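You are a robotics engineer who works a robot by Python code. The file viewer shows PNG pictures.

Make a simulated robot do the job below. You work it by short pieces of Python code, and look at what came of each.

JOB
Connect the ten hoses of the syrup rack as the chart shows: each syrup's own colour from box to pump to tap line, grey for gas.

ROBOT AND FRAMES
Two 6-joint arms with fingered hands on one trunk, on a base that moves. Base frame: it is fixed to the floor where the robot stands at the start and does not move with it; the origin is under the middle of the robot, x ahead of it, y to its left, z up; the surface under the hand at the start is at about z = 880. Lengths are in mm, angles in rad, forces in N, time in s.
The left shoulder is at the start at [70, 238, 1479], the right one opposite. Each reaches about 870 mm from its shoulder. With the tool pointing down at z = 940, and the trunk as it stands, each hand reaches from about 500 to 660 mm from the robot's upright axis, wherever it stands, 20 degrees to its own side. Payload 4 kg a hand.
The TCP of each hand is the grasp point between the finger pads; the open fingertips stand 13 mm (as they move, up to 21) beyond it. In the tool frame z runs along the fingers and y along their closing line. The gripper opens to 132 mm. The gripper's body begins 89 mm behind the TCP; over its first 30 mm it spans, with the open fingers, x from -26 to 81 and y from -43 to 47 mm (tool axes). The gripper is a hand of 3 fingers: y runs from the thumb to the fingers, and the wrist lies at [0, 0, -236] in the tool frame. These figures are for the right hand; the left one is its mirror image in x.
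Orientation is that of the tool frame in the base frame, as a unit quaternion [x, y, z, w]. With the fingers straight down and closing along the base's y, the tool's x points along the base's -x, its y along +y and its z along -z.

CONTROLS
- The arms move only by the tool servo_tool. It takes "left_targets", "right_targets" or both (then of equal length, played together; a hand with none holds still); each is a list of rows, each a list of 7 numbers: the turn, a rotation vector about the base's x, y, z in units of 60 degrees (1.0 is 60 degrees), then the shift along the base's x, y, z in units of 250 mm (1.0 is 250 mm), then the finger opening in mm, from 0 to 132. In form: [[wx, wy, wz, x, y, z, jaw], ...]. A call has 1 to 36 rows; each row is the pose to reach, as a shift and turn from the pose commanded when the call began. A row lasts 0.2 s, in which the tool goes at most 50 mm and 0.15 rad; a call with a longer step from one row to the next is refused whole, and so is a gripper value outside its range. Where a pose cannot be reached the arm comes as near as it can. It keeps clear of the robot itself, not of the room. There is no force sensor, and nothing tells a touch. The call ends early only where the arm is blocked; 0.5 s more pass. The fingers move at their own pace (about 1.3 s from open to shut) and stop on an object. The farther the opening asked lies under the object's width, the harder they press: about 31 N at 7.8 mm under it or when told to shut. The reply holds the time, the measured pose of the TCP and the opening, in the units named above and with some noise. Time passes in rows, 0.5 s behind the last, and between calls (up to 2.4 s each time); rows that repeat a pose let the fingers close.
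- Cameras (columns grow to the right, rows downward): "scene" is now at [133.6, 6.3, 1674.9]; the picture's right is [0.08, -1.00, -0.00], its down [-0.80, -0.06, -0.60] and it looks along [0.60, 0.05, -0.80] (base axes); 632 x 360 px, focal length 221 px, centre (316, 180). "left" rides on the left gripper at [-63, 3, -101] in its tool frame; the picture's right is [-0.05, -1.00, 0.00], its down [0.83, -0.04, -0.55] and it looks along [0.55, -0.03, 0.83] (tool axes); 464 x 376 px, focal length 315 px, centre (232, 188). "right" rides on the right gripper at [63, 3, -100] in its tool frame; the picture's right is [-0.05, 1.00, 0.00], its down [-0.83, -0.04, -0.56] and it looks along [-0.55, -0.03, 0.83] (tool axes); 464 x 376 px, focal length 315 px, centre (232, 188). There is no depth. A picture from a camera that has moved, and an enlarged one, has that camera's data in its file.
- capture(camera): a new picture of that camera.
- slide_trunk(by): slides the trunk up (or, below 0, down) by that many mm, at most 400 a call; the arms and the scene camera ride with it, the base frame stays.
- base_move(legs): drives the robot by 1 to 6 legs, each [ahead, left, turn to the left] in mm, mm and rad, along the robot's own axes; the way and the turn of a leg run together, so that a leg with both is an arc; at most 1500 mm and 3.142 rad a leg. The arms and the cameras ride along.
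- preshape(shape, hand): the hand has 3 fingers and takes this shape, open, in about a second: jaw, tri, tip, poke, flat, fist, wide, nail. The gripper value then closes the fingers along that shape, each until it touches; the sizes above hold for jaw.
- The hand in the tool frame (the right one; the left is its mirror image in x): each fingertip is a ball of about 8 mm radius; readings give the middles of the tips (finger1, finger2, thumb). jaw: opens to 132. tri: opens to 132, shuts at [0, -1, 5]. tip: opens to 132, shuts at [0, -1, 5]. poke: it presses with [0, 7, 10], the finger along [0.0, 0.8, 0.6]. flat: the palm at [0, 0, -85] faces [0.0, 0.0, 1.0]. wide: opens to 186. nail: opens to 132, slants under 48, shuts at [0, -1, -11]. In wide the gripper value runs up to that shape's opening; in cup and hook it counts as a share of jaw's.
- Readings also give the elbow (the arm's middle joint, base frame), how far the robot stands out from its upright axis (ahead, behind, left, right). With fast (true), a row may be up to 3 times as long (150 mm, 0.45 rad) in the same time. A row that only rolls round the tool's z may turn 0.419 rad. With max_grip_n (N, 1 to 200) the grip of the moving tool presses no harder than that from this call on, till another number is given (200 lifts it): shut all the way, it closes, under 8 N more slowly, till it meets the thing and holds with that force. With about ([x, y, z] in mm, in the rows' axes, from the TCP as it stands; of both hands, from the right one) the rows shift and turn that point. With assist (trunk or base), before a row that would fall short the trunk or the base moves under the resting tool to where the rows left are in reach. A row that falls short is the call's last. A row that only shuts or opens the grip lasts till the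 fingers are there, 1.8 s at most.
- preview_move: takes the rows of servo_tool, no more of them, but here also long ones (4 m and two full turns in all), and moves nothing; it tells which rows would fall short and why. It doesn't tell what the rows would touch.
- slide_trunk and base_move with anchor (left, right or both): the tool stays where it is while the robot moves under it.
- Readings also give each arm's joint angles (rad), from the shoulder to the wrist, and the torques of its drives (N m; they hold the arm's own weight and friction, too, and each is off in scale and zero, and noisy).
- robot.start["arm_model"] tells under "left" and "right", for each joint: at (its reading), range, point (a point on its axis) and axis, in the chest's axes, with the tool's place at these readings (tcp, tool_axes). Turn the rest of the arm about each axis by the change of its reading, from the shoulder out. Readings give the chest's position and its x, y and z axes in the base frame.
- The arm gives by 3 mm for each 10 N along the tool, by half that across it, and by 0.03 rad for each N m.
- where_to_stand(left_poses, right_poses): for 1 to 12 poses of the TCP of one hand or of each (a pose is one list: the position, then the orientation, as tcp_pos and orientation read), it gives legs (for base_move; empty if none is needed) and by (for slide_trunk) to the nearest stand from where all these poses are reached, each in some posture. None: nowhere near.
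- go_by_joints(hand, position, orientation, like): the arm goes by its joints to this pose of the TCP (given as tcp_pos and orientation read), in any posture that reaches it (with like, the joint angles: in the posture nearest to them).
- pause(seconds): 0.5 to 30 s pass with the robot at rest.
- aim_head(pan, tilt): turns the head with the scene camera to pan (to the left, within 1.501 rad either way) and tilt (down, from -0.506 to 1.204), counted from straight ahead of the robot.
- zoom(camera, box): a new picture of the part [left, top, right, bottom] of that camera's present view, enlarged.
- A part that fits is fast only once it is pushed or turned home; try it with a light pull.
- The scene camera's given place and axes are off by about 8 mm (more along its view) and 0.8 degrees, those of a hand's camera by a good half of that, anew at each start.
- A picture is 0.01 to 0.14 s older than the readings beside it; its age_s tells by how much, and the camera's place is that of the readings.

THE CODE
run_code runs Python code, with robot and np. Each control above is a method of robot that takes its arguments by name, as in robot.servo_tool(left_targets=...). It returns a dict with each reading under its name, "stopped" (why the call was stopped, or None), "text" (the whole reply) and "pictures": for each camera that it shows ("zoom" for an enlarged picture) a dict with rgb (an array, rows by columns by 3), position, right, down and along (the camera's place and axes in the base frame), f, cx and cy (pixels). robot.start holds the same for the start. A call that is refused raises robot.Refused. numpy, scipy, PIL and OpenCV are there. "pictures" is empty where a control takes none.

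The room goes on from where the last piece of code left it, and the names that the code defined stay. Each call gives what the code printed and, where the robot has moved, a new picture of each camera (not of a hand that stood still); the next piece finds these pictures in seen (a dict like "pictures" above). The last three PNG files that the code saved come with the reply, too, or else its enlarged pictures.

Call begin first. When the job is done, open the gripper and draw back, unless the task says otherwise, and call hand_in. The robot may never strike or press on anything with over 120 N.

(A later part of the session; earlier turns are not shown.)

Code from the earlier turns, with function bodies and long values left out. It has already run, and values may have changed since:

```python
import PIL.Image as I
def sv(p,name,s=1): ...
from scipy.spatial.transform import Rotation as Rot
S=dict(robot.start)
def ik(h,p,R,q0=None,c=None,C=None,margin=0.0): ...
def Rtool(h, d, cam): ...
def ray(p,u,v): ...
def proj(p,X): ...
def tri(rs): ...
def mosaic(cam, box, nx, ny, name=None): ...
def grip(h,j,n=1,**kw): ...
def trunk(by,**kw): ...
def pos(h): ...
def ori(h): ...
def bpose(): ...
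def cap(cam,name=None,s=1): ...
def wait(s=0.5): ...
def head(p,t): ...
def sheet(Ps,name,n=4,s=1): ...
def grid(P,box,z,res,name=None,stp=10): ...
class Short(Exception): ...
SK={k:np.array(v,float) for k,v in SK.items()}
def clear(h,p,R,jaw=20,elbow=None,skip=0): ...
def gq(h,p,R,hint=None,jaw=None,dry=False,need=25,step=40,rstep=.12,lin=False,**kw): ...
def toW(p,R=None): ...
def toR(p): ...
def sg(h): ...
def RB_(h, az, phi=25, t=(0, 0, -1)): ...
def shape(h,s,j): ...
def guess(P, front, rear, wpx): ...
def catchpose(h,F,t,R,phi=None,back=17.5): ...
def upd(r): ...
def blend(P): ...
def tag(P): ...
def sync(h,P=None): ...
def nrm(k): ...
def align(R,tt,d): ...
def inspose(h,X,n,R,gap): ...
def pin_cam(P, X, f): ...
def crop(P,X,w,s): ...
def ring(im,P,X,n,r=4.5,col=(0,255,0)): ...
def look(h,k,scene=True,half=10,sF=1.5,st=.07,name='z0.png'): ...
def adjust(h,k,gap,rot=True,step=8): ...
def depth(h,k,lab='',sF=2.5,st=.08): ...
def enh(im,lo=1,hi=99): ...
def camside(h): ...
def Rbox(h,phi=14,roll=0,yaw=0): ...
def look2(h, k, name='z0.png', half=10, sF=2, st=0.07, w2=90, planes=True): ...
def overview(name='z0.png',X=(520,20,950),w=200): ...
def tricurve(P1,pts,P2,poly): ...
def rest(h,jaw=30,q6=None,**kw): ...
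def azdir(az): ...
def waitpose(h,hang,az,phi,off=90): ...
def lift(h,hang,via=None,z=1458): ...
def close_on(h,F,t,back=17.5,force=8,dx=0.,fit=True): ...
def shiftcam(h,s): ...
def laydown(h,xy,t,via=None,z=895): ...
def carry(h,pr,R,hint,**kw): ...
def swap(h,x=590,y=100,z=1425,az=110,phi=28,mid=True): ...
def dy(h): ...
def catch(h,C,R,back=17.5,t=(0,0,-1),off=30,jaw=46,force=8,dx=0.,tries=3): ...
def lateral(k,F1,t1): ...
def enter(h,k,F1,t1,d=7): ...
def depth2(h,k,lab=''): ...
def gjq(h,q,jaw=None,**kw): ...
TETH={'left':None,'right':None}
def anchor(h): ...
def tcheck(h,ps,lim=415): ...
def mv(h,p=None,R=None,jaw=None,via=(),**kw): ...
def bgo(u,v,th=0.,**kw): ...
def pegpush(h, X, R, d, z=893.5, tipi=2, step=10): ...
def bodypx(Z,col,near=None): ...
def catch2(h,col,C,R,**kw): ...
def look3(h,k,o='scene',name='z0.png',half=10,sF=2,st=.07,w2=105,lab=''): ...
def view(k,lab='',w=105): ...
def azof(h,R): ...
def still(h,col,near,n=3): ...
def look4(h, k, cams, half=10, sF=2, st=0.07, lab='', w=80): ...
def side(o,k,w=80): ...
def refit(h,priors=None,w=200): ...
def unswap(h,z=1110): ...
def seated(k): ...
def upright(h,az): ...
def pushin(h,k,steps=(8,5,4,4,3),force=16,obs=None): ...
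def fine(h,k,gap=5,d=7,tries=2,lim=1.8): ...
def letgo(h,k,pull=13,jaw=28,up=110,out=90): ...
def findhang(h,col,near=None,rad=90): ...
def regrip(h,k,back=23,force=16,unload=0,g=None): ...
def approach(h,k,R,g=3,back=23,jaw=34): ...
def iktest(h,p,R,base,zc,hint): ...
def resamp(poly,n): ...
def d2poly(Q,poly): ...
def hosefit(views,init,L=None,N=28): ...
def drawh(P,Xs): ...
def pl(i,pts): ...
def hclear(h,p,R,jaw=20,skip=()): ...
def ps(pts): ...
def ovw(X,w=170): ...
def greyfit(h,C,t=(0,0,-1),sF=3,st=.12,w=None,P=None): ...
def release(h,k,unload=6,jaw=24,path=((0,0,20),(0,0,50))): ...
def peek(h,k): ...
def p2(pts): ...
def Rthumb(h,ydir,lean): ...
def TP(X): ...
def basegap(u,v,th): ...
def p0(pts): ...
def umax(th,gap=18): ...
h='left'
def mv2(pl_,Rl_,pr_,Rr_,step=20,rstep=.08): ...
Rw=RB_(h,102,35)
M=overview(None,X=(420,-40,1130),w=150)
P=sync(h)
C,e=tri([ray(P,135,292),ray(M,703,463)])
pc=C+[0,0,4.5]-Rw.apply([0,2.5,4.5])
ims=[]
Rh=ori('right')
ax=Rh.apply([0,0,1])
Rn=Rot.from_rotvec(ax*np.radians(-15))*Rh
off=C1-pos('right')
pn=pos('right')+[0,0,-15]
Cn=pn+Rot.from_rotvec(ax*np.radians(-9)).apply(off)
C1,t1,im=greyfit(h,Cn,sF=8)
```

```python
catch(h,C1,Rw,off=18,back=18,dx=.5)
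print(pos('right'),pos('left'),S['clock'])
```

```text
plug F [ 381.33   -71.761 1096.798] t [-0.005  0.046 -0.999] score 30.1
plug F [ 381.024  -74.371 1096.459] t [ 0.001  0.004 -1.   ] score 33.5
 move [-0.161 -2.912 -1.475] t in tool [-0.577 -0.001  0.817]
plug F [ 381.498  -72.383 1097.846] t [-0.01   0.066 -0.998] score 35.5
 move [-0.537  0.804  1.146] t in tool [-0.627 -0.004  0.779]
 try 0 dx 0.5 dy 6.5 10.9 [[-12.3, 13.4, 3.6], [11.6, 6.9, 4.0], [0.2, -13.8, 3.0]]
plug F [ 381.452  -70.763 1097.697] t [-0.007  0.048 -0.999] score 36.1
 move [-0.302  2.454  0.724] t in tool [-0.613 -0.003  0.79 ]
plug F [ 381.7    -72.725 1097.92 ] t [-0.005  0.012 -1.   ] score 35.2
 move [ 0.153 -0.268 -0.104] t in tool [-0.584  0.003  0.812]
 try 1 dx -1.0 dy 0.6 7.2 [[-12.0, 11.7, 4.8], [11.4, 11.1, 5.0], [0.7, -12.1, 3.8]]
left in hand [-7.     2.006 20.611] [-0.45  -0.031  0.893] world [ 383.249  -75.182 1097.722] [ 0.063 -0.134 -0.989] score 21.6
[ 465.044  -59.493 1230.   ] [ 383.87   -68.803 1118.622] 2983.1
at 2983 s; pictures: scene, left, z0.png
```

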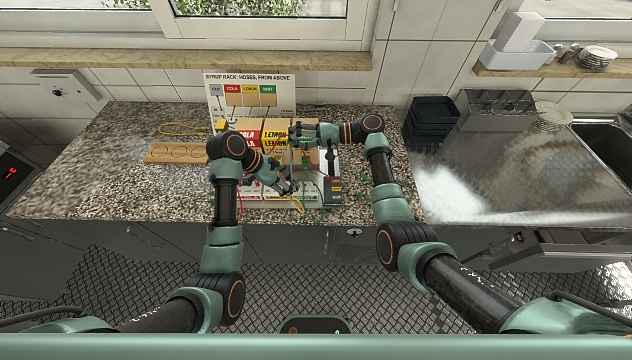

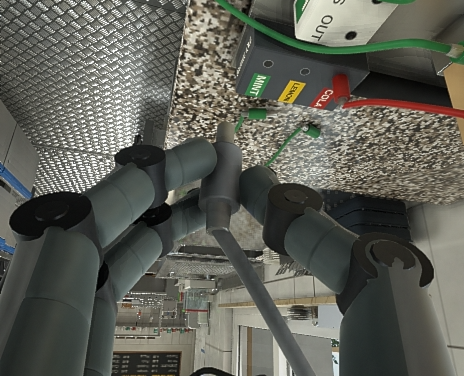

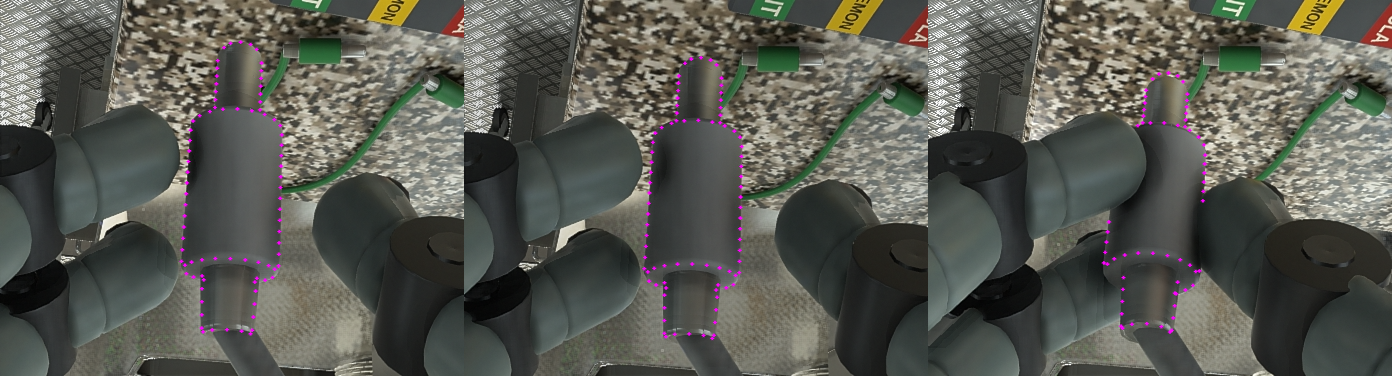

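```python
grip('right',70,1); mv('right',pos('right')+[0,-90,10],step=25,quiet=True)
TETH['left']=SK['Lgas']+[0,0,36]
a=ovw((450,30,1080),220)
gq('right',*toW([500,-230,1250],Rtool('right',(.6,.75,-.2),(-1,0,0))),jaw=40,lin=True,quiet=True)
mv(h,[335,110,1085],RB_(h,112,33),step=25,quiet=True)
bgo(-110,10,anchor='left')
mv(h,[400,330,1040],via=[([320,230,1065],None,None)],step=25,quiet=True)
b=ovw((450,160,1030),220); sheet([a,b],'z1.png',2); I.fromarray(refit(h)).save('z0.png')
```

```text
base [-109.672    8.631    0.005] 
left refit [-6.543  2.152 19.861] [-0.336 -0.033  0.941] world t [ 0.115 -0.198 -0.973] score 29.2 dy 0.6 7.4 2998.3
at 2998 s; pictures: scene, right, left, z1.png, z0.png
```

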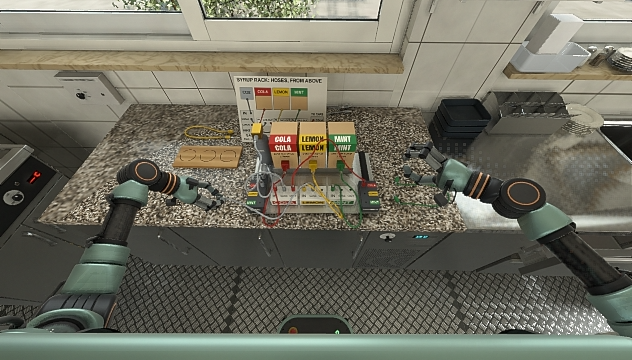

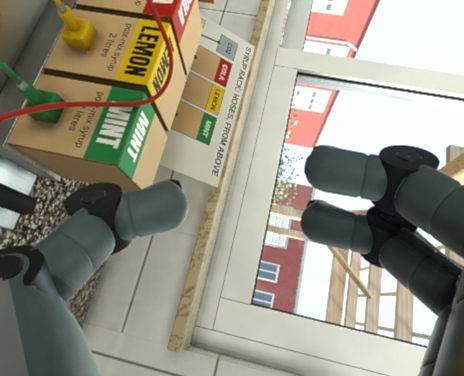

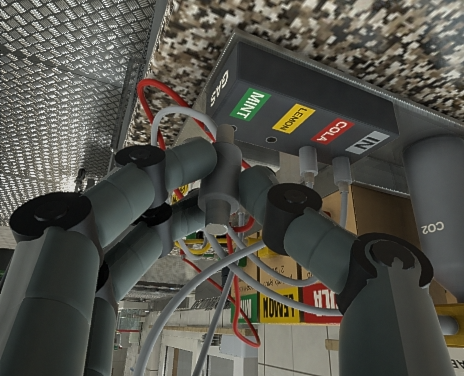

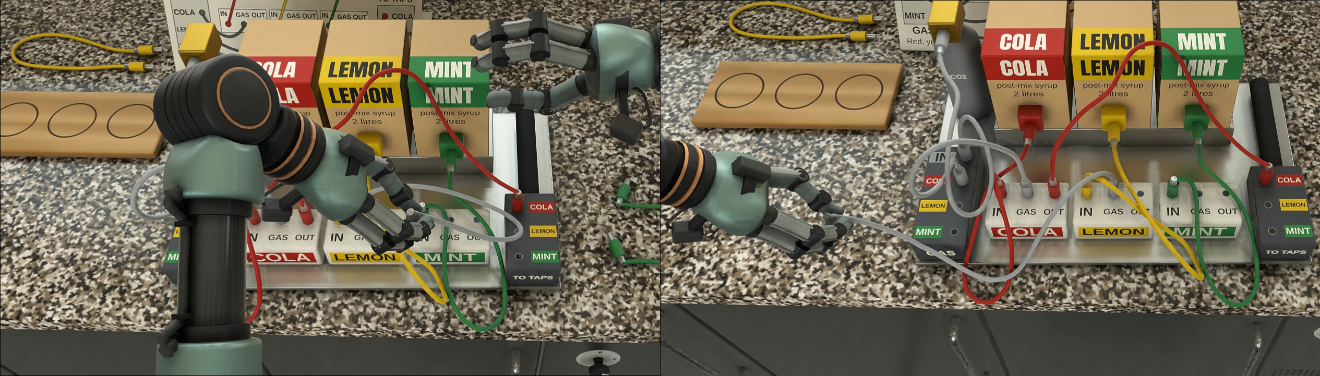

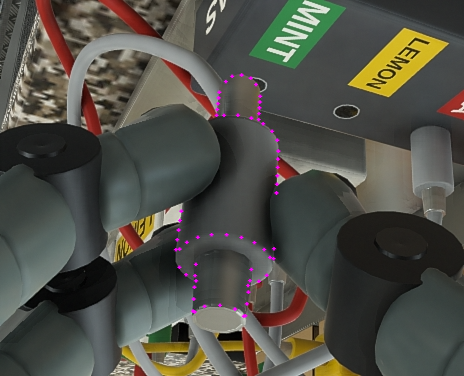

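```python
k='gL'; n=nrm(k)
R=upright(h,122); p,R=inspose(h,SK[k],n,R,12)
print(ik(h,p-[0,0,28],R),clear(h,p-[0,0,28],R,8),clear(h,p-[0,0,28],R,24))
bgo(-75,30,anchor='left')
mv(h,p+[-25,75,35],R,step=20,quiet=True)
mv(h,p,R,via=[(p+[-8,30,16],R,None)],step=12)
F1,t1=look3(h,k); print(dy('left'),S['clock']); I.fromarray(ovw((470,180,1000),170)).save('z1.png')
```

```text
(array([ 0.508,  0.098,  0.   ,  0.994,  0.408, -1.376, -2.685]), np.float64(2.563325899453979e-13)) (4.3, 'gas', 0) (4.5, 'gas', 0)
base [-77.716  29.465  -0.004] 
left [489.02  227.568 975.   ] q [ 0.356  0.077  0.     1.314  0.384 -1.52  -2.597] gap 7.4
 hole (array([ 0.315, -0.613,  0.   ]), np.float64(4.44), 72) 
 hole (array([0.759, 2.369, 0.   ]), np.float64(4.42), 21) NOT USED
 left in hand [-6.275  2.421 20.385] [-0.386 -0.007  0.923] score 28.8 | tip-hole [-0.624  0.524  8.834] tilt [-0.051  0.032  0.002]
0.5999999999999996 3004.4
at 3004 s; pictures: scene, right, left, z0.png, z1.png
```

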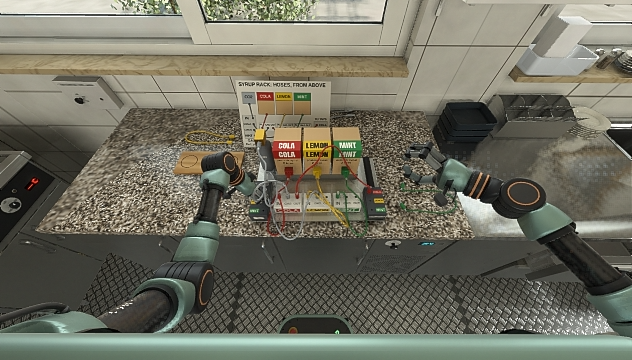

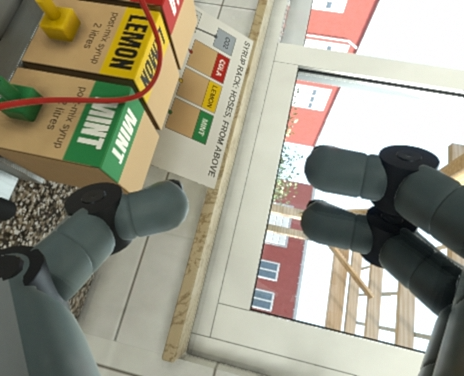

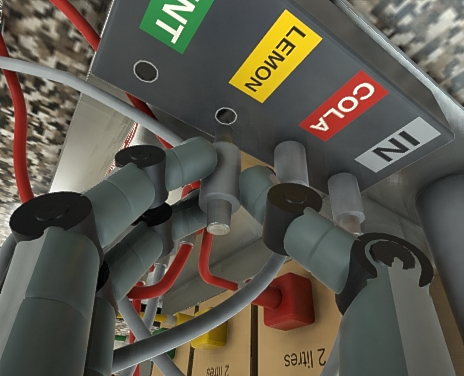

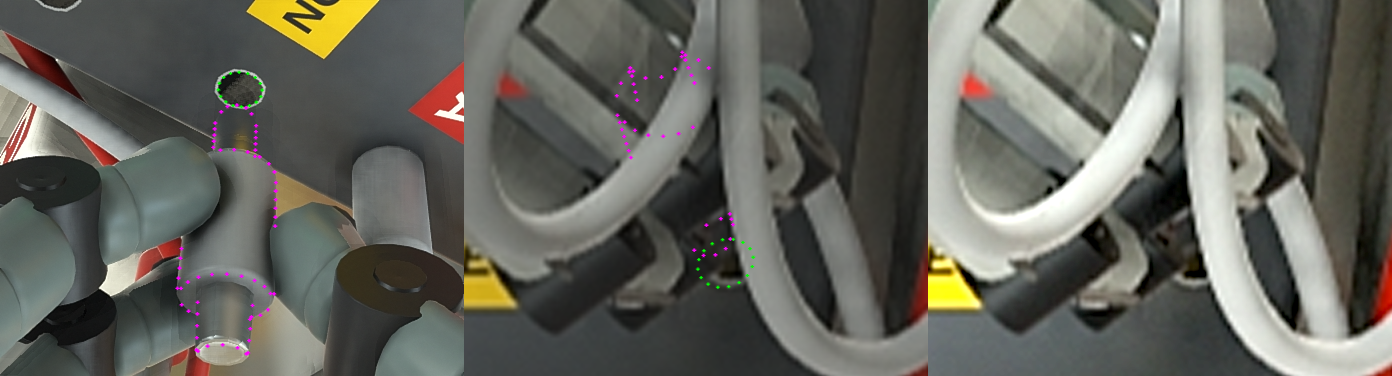

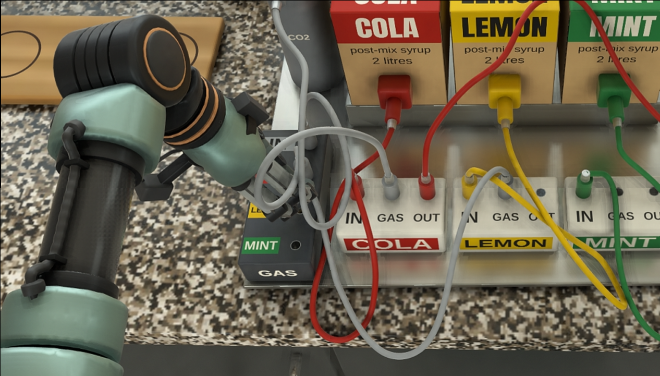

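```python
t0=np.array(S[h+'_joint torques']); fine(h,k,gap=4); print(np.array(S[h+'_joint torques'])-t0)
```

```text
hole (array([ 0.464, -0.632,  0.   ]), np.float64(4.42), 60) 
left in hand [-6.281  2.525 20.234] [-0.323 -0.003  0.946] score 22.9 | tip-hole [-0.984 -2.053  4.709] tilt [ 0.032 -0.054  0.002]
hole (array([0.152, 1.105, 0.   ]), np.float64(4.4), 54) 
left in hand [-6.21   2.562 20.083] [-0.312  0.001  0.95 ] score 22.8 | tip-hole [ 1.175 -1.347  3.475] tilt [ 0.002 -0.014  0.   ]
entered front face above socket 13.0 lateral [ 0.774 -1.118  0.   ] tilt [ 0.005 -0.063  0.002] in hand [-5.61   2.76  19.658] score 23.8 7.2 [[-12.0, 11.7, 4.8], [12.0, 10.6, 4.3], [0.7, -12.1, 3.8]] tcp [488.887 227.692 962.194]
[11.76, 0.96, 0.08, 4.71, 0.04, 0.16, -0.05]
1.0999999999999996 -0.3999999999999986 3007.8
[-1.23  0.12 -0.07 -0.78 -0.21 -0.08 -0.01]
at 3008 s; pictures: scene, left, z0.png
```

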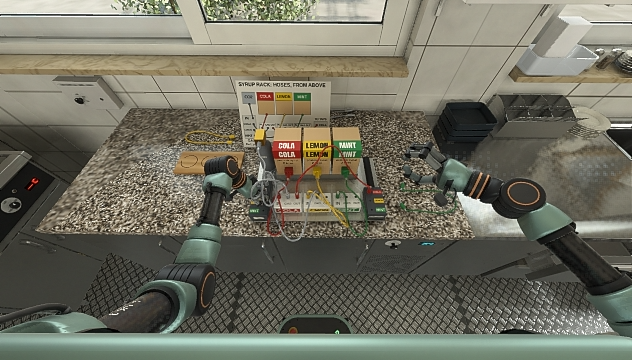

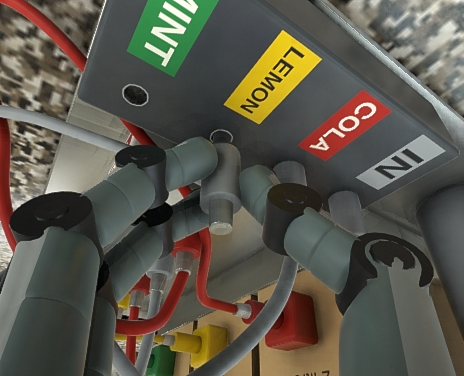

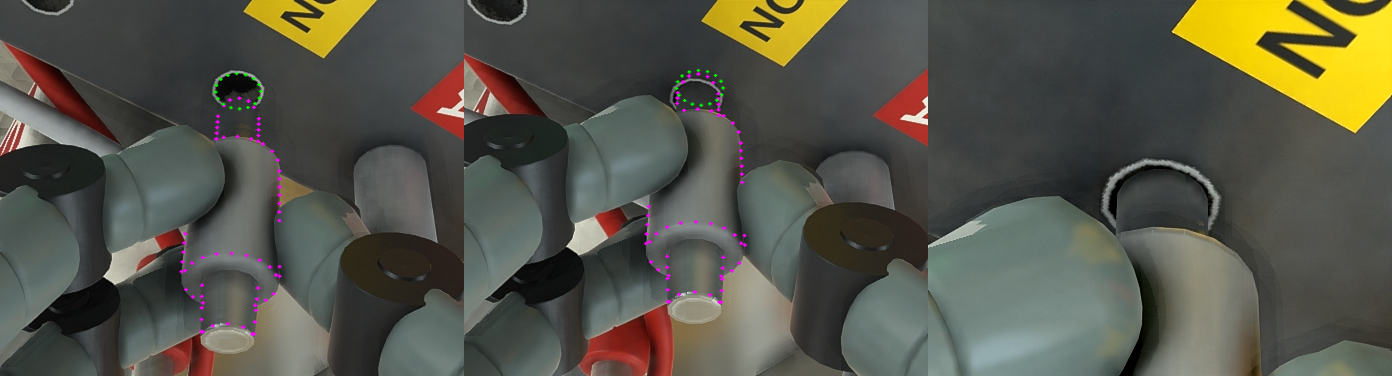

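```python
ims=pushin(h,k,steps=(6,4,4,3,3,2)); ims.append(depth(h,k,'pushed')); sheet(ims,'z0.png',4)
```

```text
cmd 6 moved 4.9 dtau [-1.3 -0.4 -0.8] dy 1.7 7.5
cmd 10 moved 7.6 dtau [-2.1 -0.1 -1.7] dy 2.0 8.6
cmd 14 moved 9.6 dtau [-3.3 -1.2 -2.5] dy 2.0 9.0
cmd 17 moved 13.4 dtau [-3.6 -0.7 -1.7] dy 2.0 9.2
cmd 20 moved 13.8 dtau [-4.6 -0.1 -3.3] dy 2.0 9.4
cmd 22 moved 13.9 dtau [-5.4 -0.4 -3.9] dy 2.8 9.8
pushed front face above socket 1.4 lateral [ 0.744 -0.767  0.   ] tilt [ 0.003 -0.046  0.001] in hand [-5.244  3.593 17.957] score 18.9 9.8 [[-11.2, 12.5, 4.3], [12.2, 9.7, 3.8], [0.4, -11.4, 3.3]] tcp [489.632 228.306 948.902]
at 3012 s; pictures: scene, left, z0.png
```

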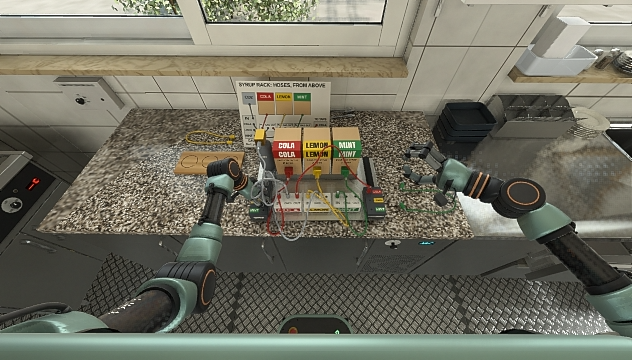

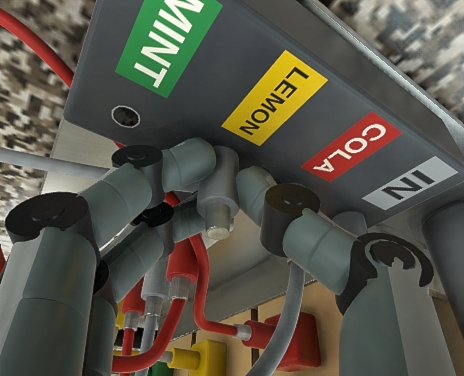

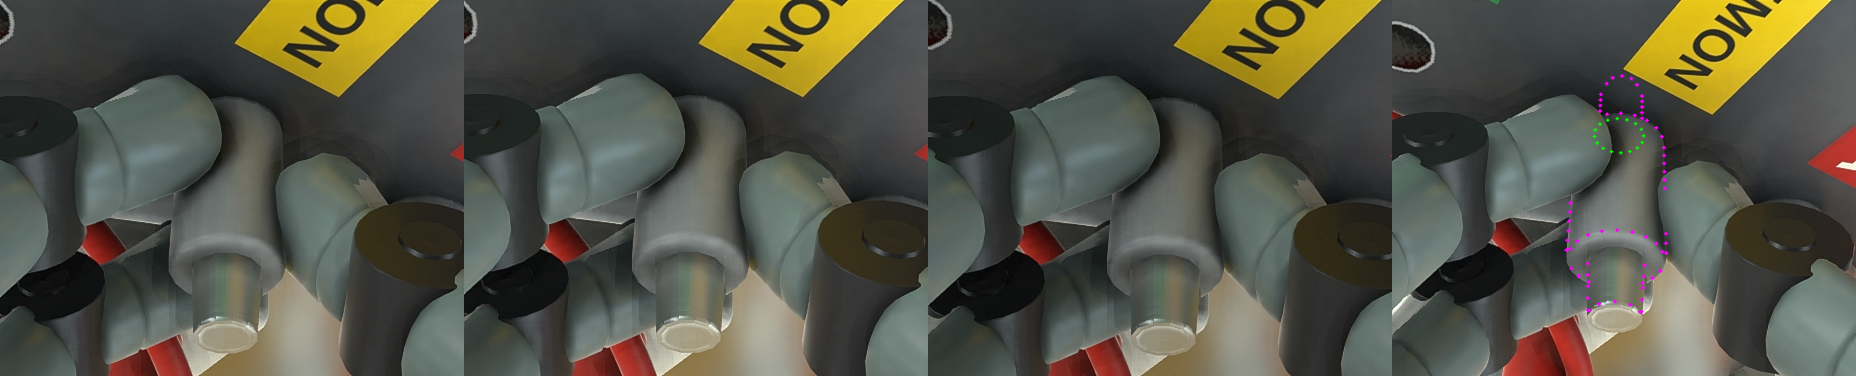

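```python
c=azdir(115)
ims=release(h,k,unload=8,path=(6*c+[0,0,10],35*c+[0,0,26],90*c+[0,0,45]))
mv(h,[440,390,1060],RB_(h,125,45),jaw=120,step=25,quiet=True)
sheet(ims,'z1.png',3); overview('z0.png',X=(470,40,980),w=230)
```

```text
at 3020 s; pictures: scene, left, z1.png, z0.png
```

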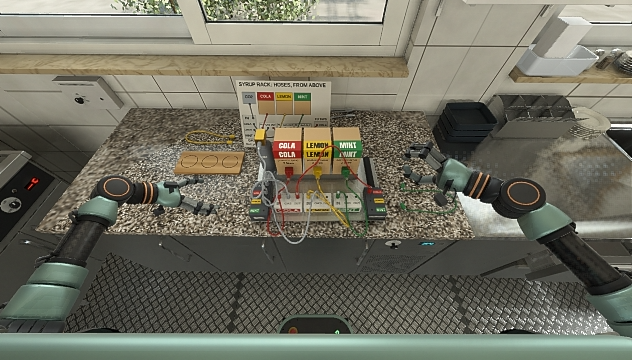

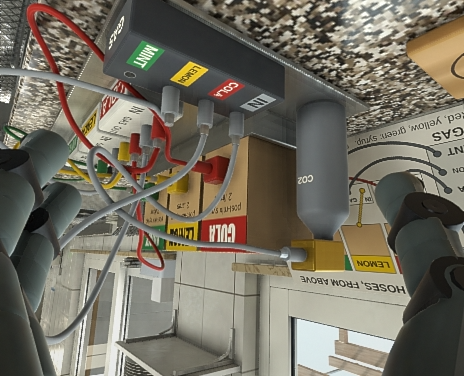

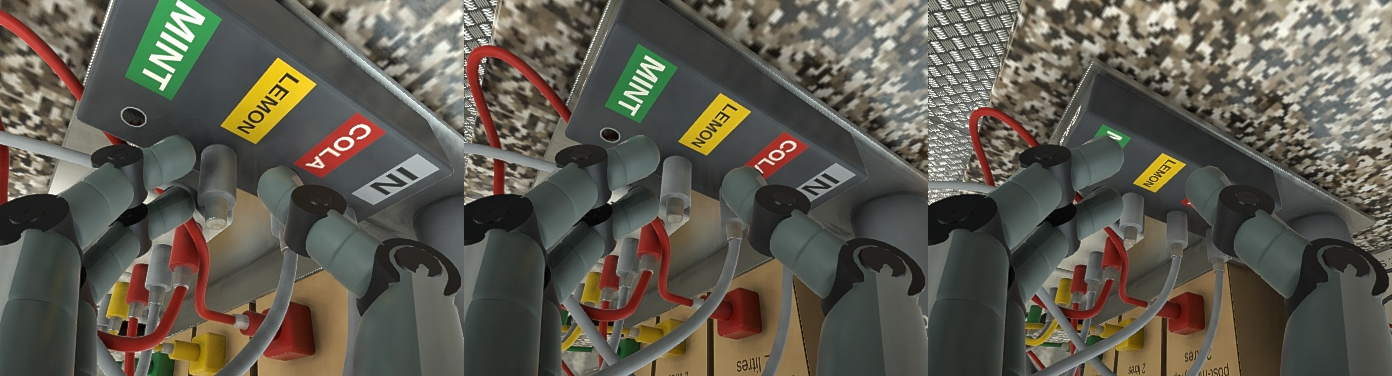

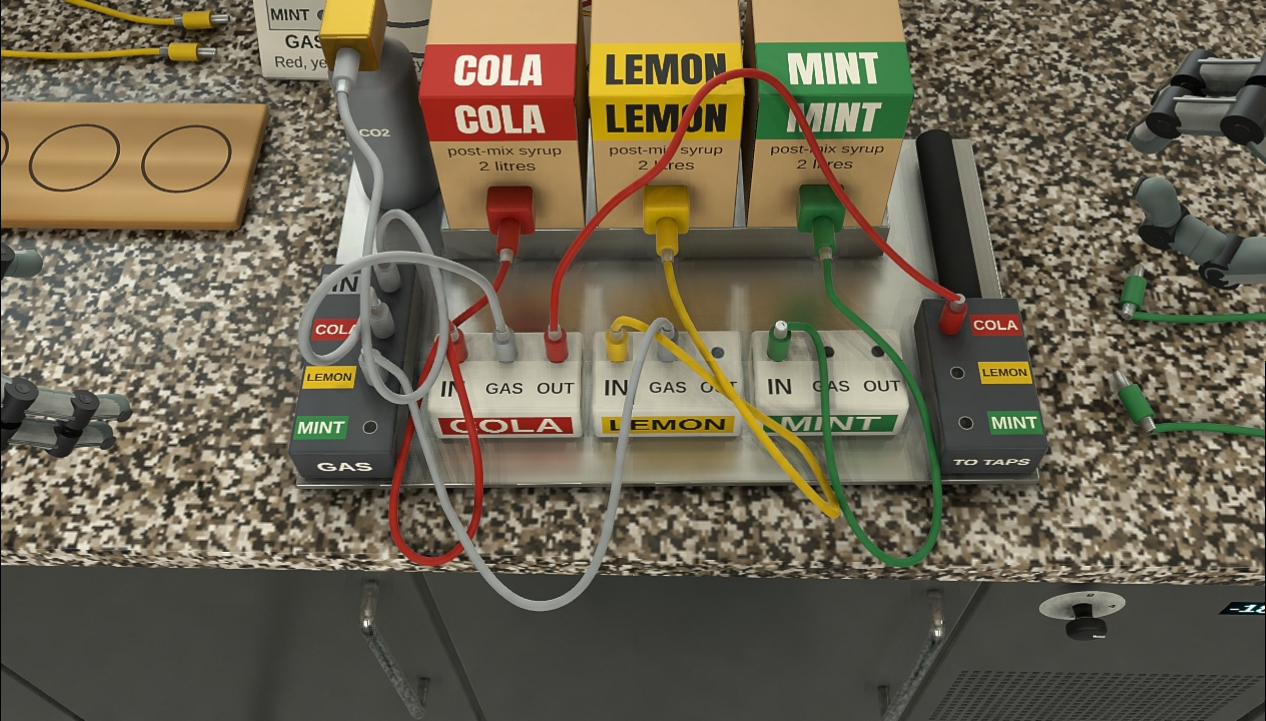

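```python
mv('left',[430,400,1130],RB_('left',135,50),jaw=30,step=30,quiet=True)
rest('left',quiet=True); rest('right',quiet=True)
bgo(0,560)
P=cap('scene'); u,v=proj(P,[860,590,885]); 
M=mosaic('scene',[u-60,v-34,u+60,v+34],2,2)
grid(M,[760,960,400,780],884,.4,'z1.png',stp=20)
Rp=Rtool('left',(0,0,-1),(0,-1,0))
for b in ((umax(-.7),480,-.7),(umax(-.7),420,-.7),(umax(-.55),470,-.55)):
    print(b,[iktest('left',[838,640,877],Rp,b,zc,[.5,.5,0,.8,.4,-1.5,0]) for zc in (1360,1300)])
```

```text
base [  7.776 552.02   -0.006] 
(47, 480, -0.7) [(array([ 0.81,  0.68,  0.  ,  0.38,  0.46, -1.34,  0.06]), np.float64(0.0), array([ 537.,  644., 1211.])), (array([ 0.68,  0.75,  0.  ,  0.74,  0.56, -1.57,  0.17]), np.float64(0.0), array([ 524.,  677., 1138.]))]
(47, 420, -0.7) [(array([ 0.88,  0.76,  0.  ,  0.19,  0.47, -1.25, -0.09]), np.float64(1.2), array([ 547.,  600., 1236.])), (array([ 0.65,  0.85,  0.  ,  0.68,  0.64, -1.53,  0.07]), np.float64(0.0), array([ 523.,  646., 1149.]))]
(54, 470, -0.55) [(array([ 1.01,  0.51,  0.  ,  0.19,  0.27, -1.24,  0.03]), np.float64(7.9), array([ 534.,  639., 1237.])), (array([ 0.92,  0.54,  0.  ,  0.52,  0.32, -1.52,  0.08]), np.float64(0.0), array([ 525.,  657., 1159.]))]
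at 3032 s; pictures: scene, right, left, z1.png
```

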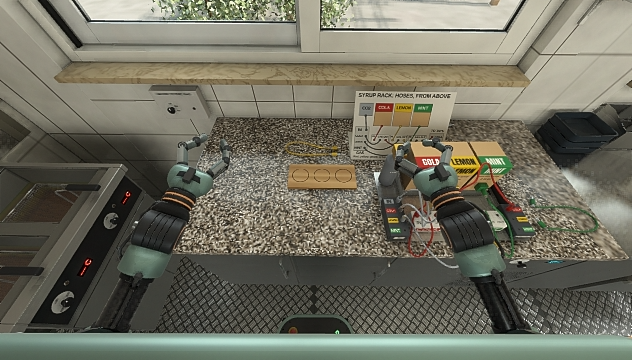

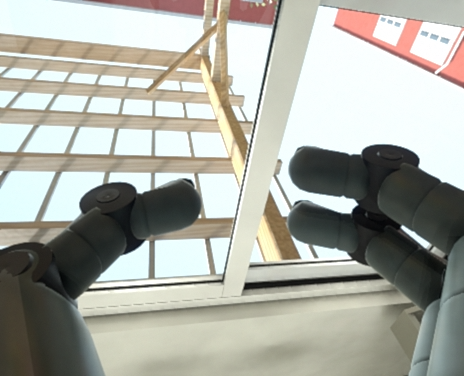

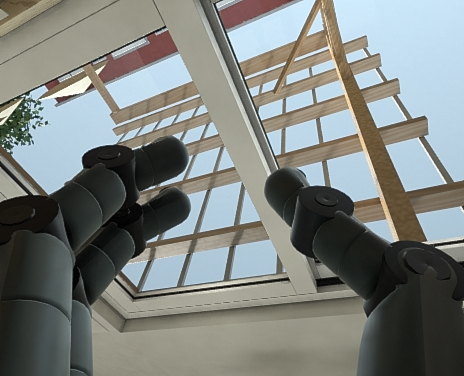

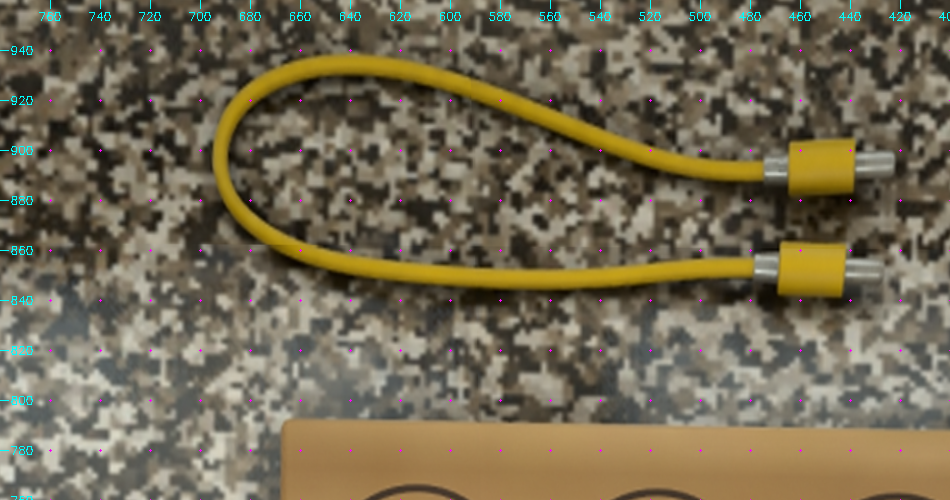

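```python
h='left'; shape(h,'nail',18)
bgo(0,470,-.75); bgo(umax(-.75),470,-.75); head(.6,.954)
Rp=Rtool(h,(0,0,-1),(-.06,-1,0)); X=np.array([850.5,610,877.])
print(iktest(h,X,Rp,bpose(),1315,[.5,.5,0,.8,.4,-1.5,0]))
trunk(-60)
gq(h,X+[0,0,150],Rp,hint=[.6,.8,0,.9,.6,-1.7,0.1],jaw=18,need=40)
trunk(-105); print(pos('right'),S['right_elbow'])
mv(h,X+[0,0,40],Rp,step=15)
P=sync(h); grid(P,[780,920,540,680],883,.3,'z0.png',stp=10); None
```

```text
base [ -3.309 471.446  -0.766] 
base [ 47.803 468.511  -0.743] 
(array([ 0.73,  0.76,  0.  ,  0.6 ,  0.54, -1.5 ,  0.08]), np.float64(0.0), array([ 539.,  637., 1162.]))
chest [-30.1, 467.0, 1425.4] None
left q1 [ 0.702  0.804  0.     0.734  0.582 -1.611  0.122] rows 30 clear (-12.1, 'chart', 5) hands 403.7 min [ 631.588  300.386 1011.586] max [ 889.245  610.    1205.442]
Traceback (most recent call last):
  File "code380", line 6, in <module>
    gq(h,X+[0,0,150],Rp,hint=[.6,.8,0,.9,.6,-1.7,0.1],jaw=18,need=40)
    ~~^^^^^^^^^^^^^^^^^^^^^^^^^^^^^^^^^^^^^^^^^^^^^^^^^^^^^^^^^^^^^^^
  File "code31", line 50, in gq
    if cl[0]<need or hd<15: raise Short('clearance')
                            ^^^^^^^^^^^^^^^^^^^^^^^^
Short: clearance
at 3043 s; pictures: scene, right, left
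```

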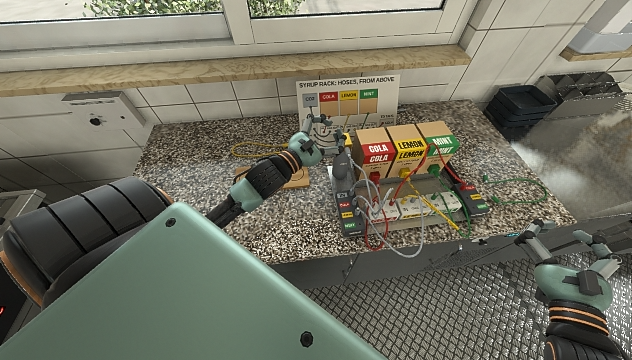

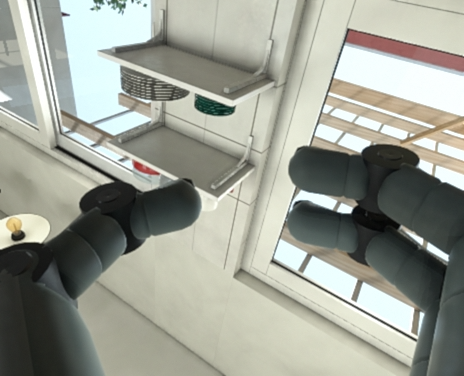

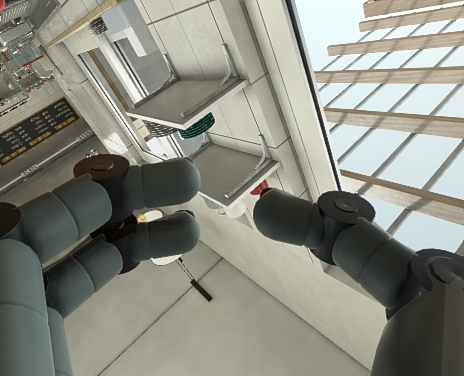

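```python
gq(h,X+[0,0,150],Rp,hint=[.6,.8,0,.9,.6,-1.7,0.1],jaw=18,need=40,lin=True)
trunk(-108); print(pos('right'),S['right_elbow'])
mv(h,X+[0,0,40],Rp,step=15)
P=sync(h); grid(P,[780,920,540,680],883,.3,'z0.png',stp=10); None
```

```text
left [ 848.915  607.515 1025.4  ] q [ 0.656  0.815  0.     0.798  0.614 -1.627  0.154] gap 18.6
chest [-28.5, 469.0, 1318.0] None
[ 266.009  -76.735 1120.   ] [-237.4, 153.9, 1038.9]
left [850.987 608.386 914.7  ] q [ 0.679  0.806  0.     0.763  0.595 -1.616  0.136] gap 18.6
at 3053 s; pictures: scene, right, left, z0.png
```

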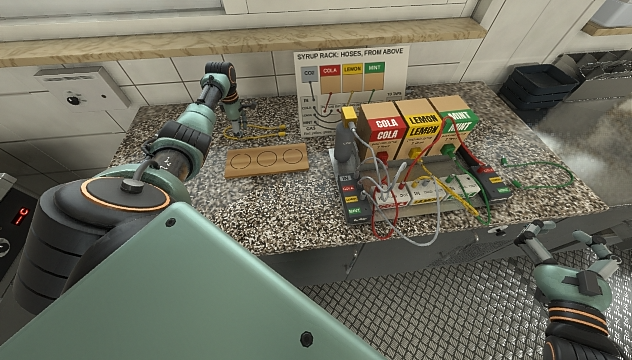

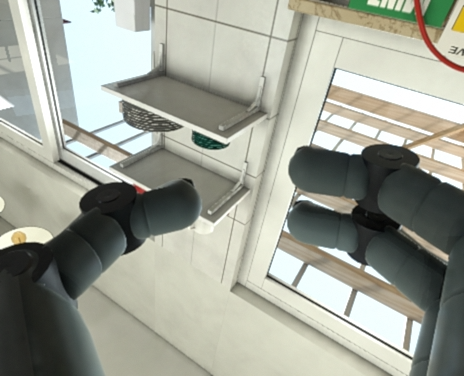

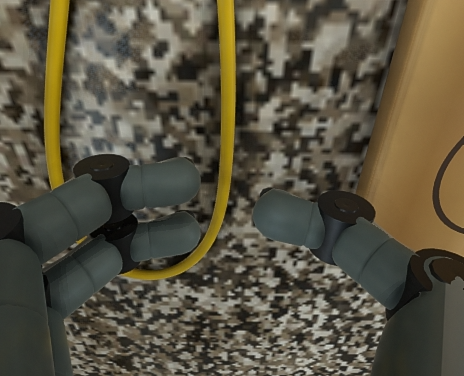

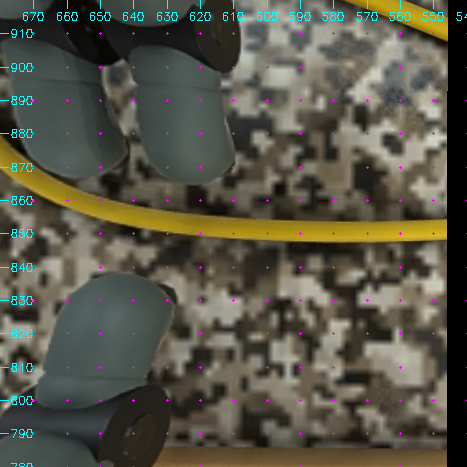

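```python
p=np.array([852,609,877.3])
mv(h,p,Rp,via=[(p+[0,0,10],Rp,None)],step=10)
grip(h,0,n=5,max_grip_n=6); print(S[h+'_finger_gap'],S[h+'_fingertips']); a=cap(h)['rgb']
mv(h,p+[0,0,45],step=8); print(S[h+'_finger_gap'],S[h+'_fingertips'])
sheet([a,cap(h)['rgb']],'z0.png',2)
```

```text
left [852.943 609.784 877.   ] q [ 0.733  0.764  0.     0.583  0.55  -1.492  0.068] gap 18.6
0.0 [[-11.9, 4.3, -10.4], [11.9, 4.9, -9.8], [0.4, -12.1, -10.6]]
left [850.855 608.814 922.9  ] q [ 0.681  0.817  0.     0.773  0.611 -1.632  0.138] gap 0.0
0.0 [[-11.9, 4.3, -10.4], [11.9, 6.2, -9.8], [-0.9, -11.0, -11.5]]
at 3058 s; pictures: scene, left, z0.png
```

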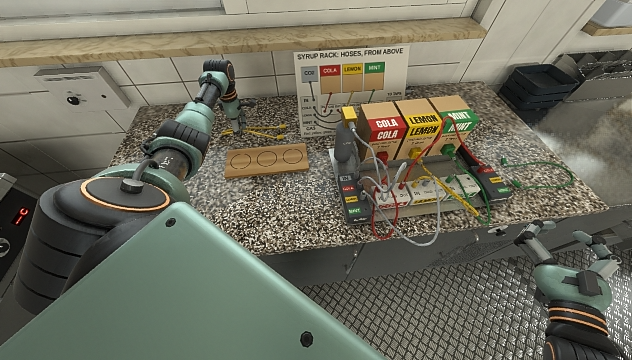

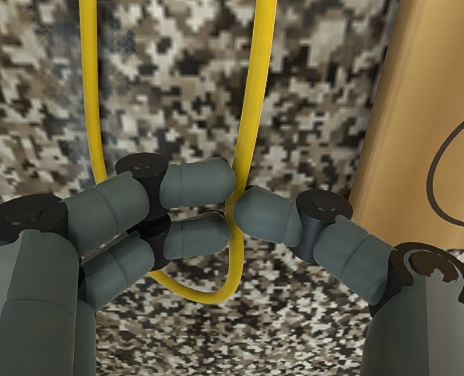

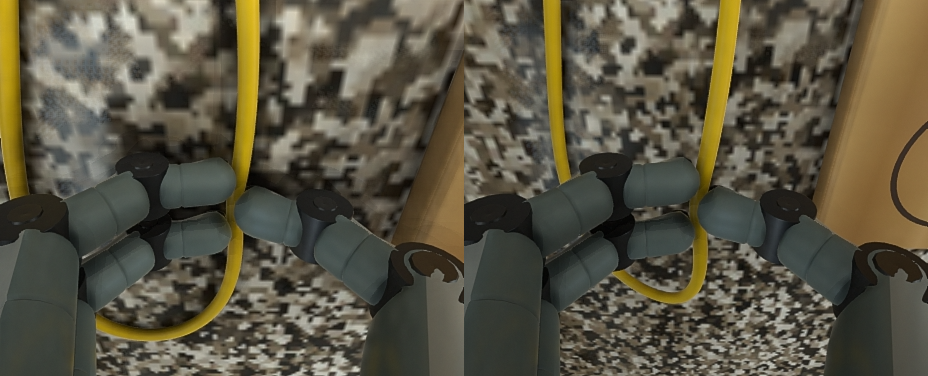

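```python
trunk(161); print(pos(h))
Ra=Rtool(h,(.55,-.15,-.8),(0,-1,0)); Rb=Rtool(h,(.85,-.3,-.35),(-.3,-1,0))
for b,X_,R_ in ((bpose(),(850,600,1120),Ra),((30,430,-.5),(850,600,1120),Ra),((60,400,-.2),(850,600,1120),Ra),((60,400,-.2),(850,590,1310),Rb),((60,400,-.2),(700,520,1380),Rtool(h,(.5,-.85,-.15),(-1,-.5,0)))):
    print(iktest(h,X_,R_,b,1480,[.5,.5,0,1,.4,-1.3,0]),basegap(*b))
```

```text
chest [-28.3, 468.2, 1476.7] None
[ 852.926  610.294 1082.8  ]
(array([-0.32,  1.39,  0.  ,  1.58,  0.96, -0.74,  0.95]), np.float64(0.0), array([ 481.,  820., 1415.])) (17, -273, 154)
(array([ 0.42,  0.7 ,  0.  ,  1.31,  0.6 , -1.17,  0.29]), np.float64(0.0), array([ 416.,  722., 1268.])) (45, -281, 129)
(array([ 0.68,  0.27,  0.  ,  1.14,  0.32, -1.22,  0.04]), np.float64(0.0), array([ 406.,  657., 1259.])) (53, -221, 141)
(array([ 0.52,  0.44,  0.  ,  1.65,  0.57, -0.96, -0.08]), np.float64(0.0), array([ 370.,  717., 1243.])) (53, -221, 141)
(array([ 0.31,  0.81,  0.  ,  1.88,  1.7 , -0.87, -0.69]), np.float64(0.0), array([ 316.,  826., 1278.])) (53, -221, 141)
at 3061 s; pictures: scene, right, left
```

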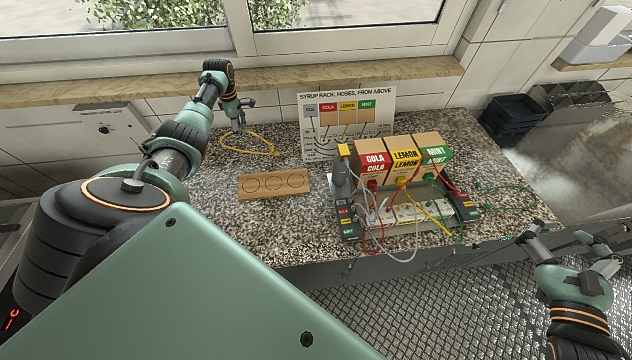

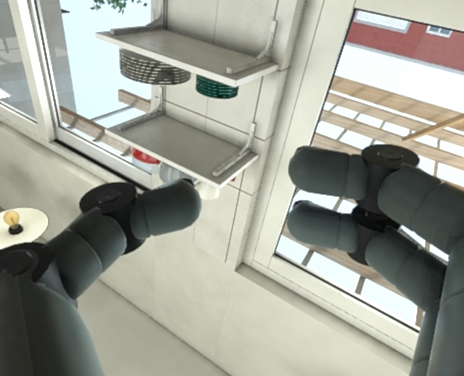

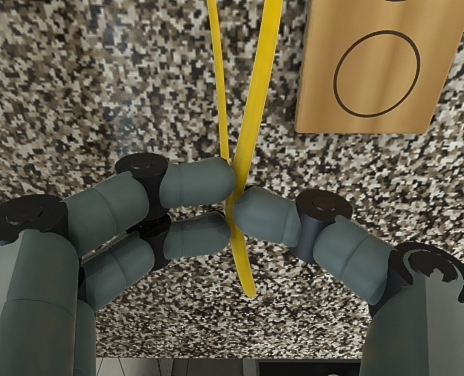

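```python
mv(h,[850,605,1090],Rtool(h,(.28,-.05,-.95),(0,-1,0)),step=15,rstep=.07,quiet=True)
bgo(35,440,-.55,anchor='left')
mv(h,[850,600,1120],Ra,step=15,rstep=.07,quiet=True)
bgo(60,400,-.2,anchor='left'); head(.1,.954)
gq(h,[850,590,1310],Rb,hint=[.52,.44,0,1.65,.57,-.96,-.08],lin=True,step=14,rstep=.07); print(S[h+'_fingertips'])
I.fromarray(ovw((830,560,1050),240)).save('z0.png')
```

```text
base [ 32.37  445.838  -0.555] 
base [ 63.219 388.797  -0.2  ] 
left [ 849.74   591.157 1310.6  ] q [ 0.506  0.469  0.     1.674  0.586 -0.969 -0.065] gap 0.0
[[-11.9, 4.3, -10.4], [11.9, 6.2, -9.8], [-0.9, -11.0, -11.5]]
at 3081 s; pictures: scene, right, left, z0.png
```

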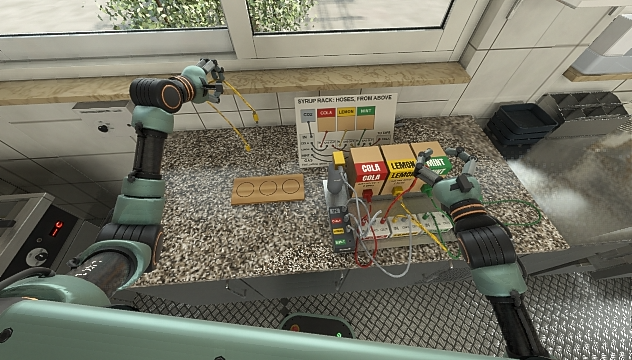

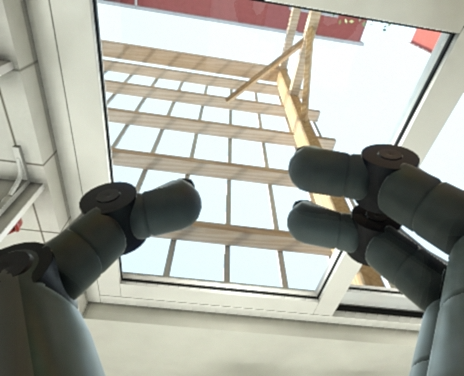

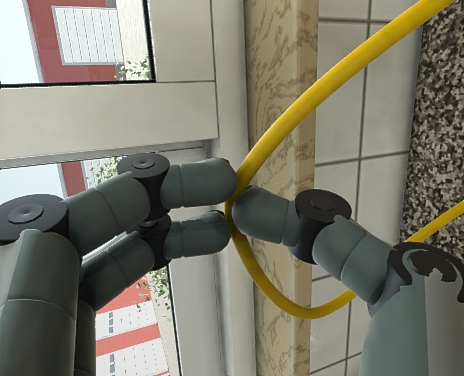

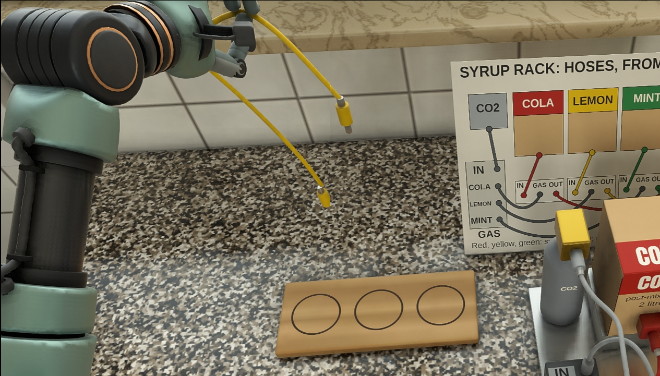

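```python
Rh=Rtool(h,(0,-1,-.15),(-1,0,0))
gq(h,[620,470,1480],Rh,hint=[.6,.5,0,1.6,1.7,-1.4,-.8],lin=True,step=16,rstep=.07)
bgo(-60,430,0); head(0,.954)
mv(h,toW([560,-75,1505]),Rh,step=16)
shape('right','jaw',46)
bgo(-115,120,0); print(pos(h))
mv(h,[430,40,1440],Rh,step=10)
Rw=RB_('right',-112,33)
gq('right',[400,-75,1120],Rw,hint=[.2,0,0,1.8,.5,-1.7,-2.6],jaw=46,lin=True,need=30)
wait(1); M=overview(None,X=(450,0,1100),w=200); sv(M,'z1.png')
```

```text
left [ 620.799  469.813 1479.4  ] q [ 0.675  0.665  0.     1.763  1.976 -1.431 -0.696] gap 0.0
base [-58.853 431.933   0.   ] 
left [ 503.057  357.528 1507.2  ] q [ 0.944 -0.211  0.     1.515  1.264 -1.674 -0.686] gap 0.0
base [-123.597  120.437   -0.002] 
[ 443.476   44.766 1506.9  ]
left [ 430.127   41.92  1440.7  ] q [ 0.761 -0.244  0.     1.602  1.22  -1.682 -0.787] gap 0.0
right [ 401.293  -75.235 1119.2  ] q [ 0.276  0.293  0.     1.817  0.848 -1.766 -2.498] gap 45.5
at 3117 s; pictures: scene, right, left, z1.png
```

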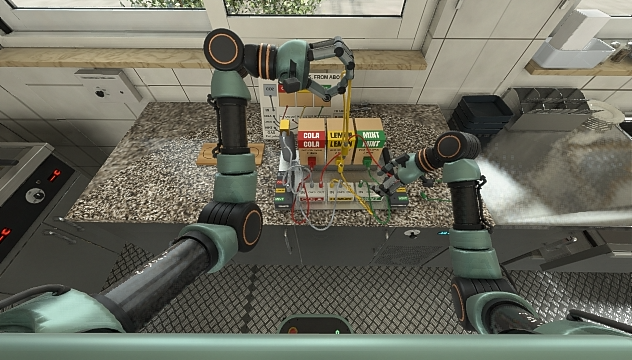

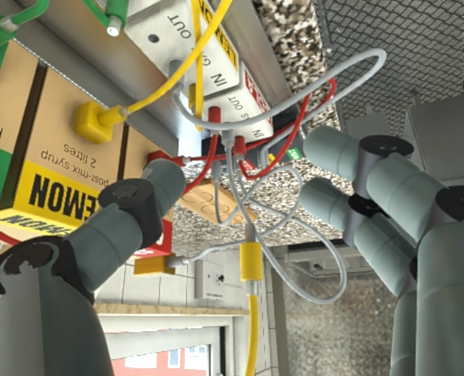

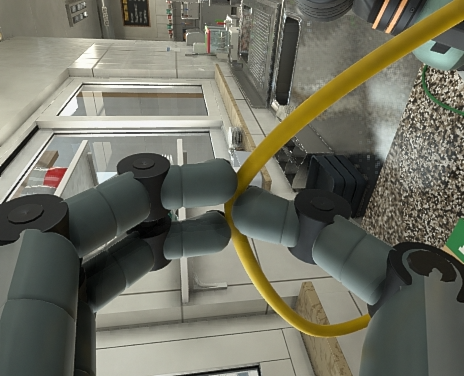

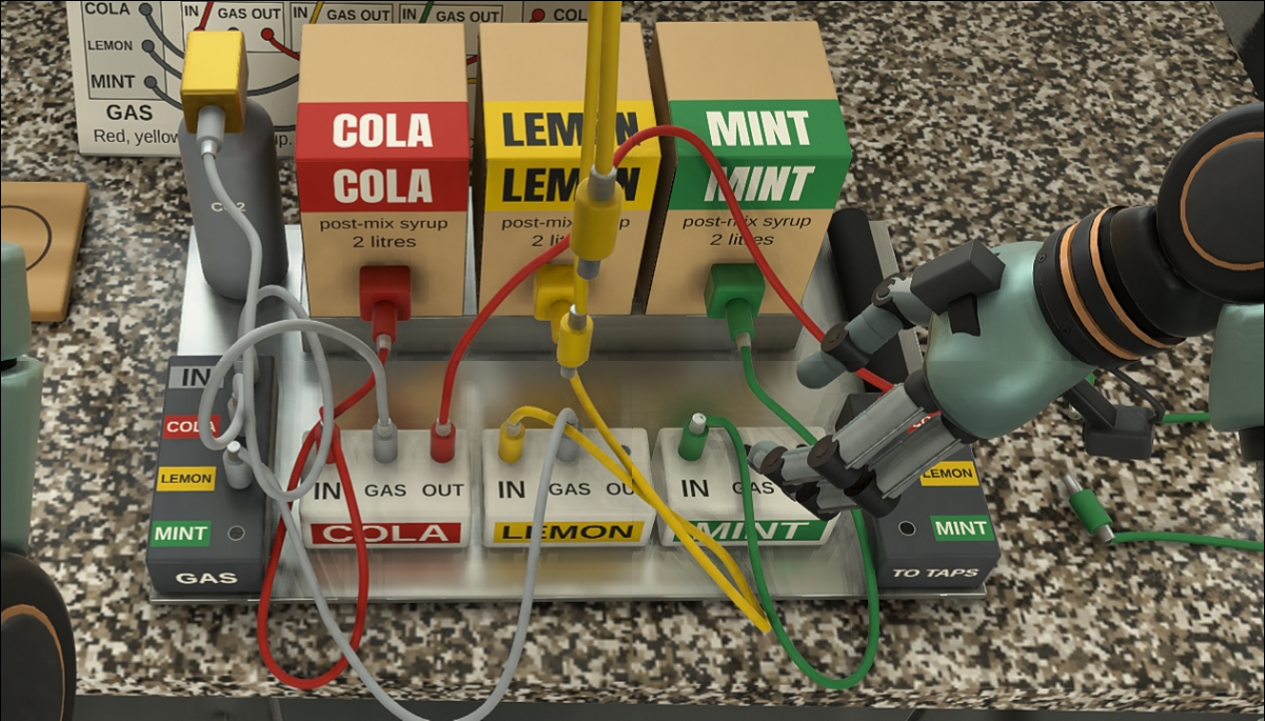

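```python
h='right'; P=sync(h); C,e=tri([ray(P,251,263),ray(M,573,340)]); print(C,e)
tricurve(P,[(140,102),(165,86),(195,55),(222,8)],M,[(565,345),(575,375),(600,430),(640,485),(700,560),(765,630)])
mv('left',pos('left')+[-5,0,1095-C[2]],step=6,quiet=True); C=np.r_[C[0]-5,C[1],1095]
mv(h,C+[0,0,4.5]-Rw.apply([0,2.5,4.5])+50*azdir(-112),Rw,step=25,quiet=True); wait(1.5)
ims=[]
for i in range(3):
    C1,t1,im=greyfit(h,C,sF=6); ims.append(im); wait(.5)
sheet(ims,'z0.png',3); print(pos('left'))
```

```text
[ 441.375   33.625 1129.198] [0.26, 0.26]
(140, 102) [540.186  12.876 968.79 ] 0.05
(165, 86) [503.867   3.121 971.019] 0.1
(195, 55) [460.687 -16.778 972.206] 0.02
(222, 8) [425.134 -40.121 966.846] 0.0
C [ 440.53    41.936 1093.005] t [-0.029 -0.059 -0.998] score 46.8
C [ 440.605   39.756 1093.471] t [-0.014 -0.041 -0.999] score 47.7
C [ 441.326   38.735 1093.203] t [ 0.001 -0.006 -1.   ] score 47.1
[ 424.34    43.695 1406.2  ]
at 3133 s; pictures: scene, right, left, z0.png
```

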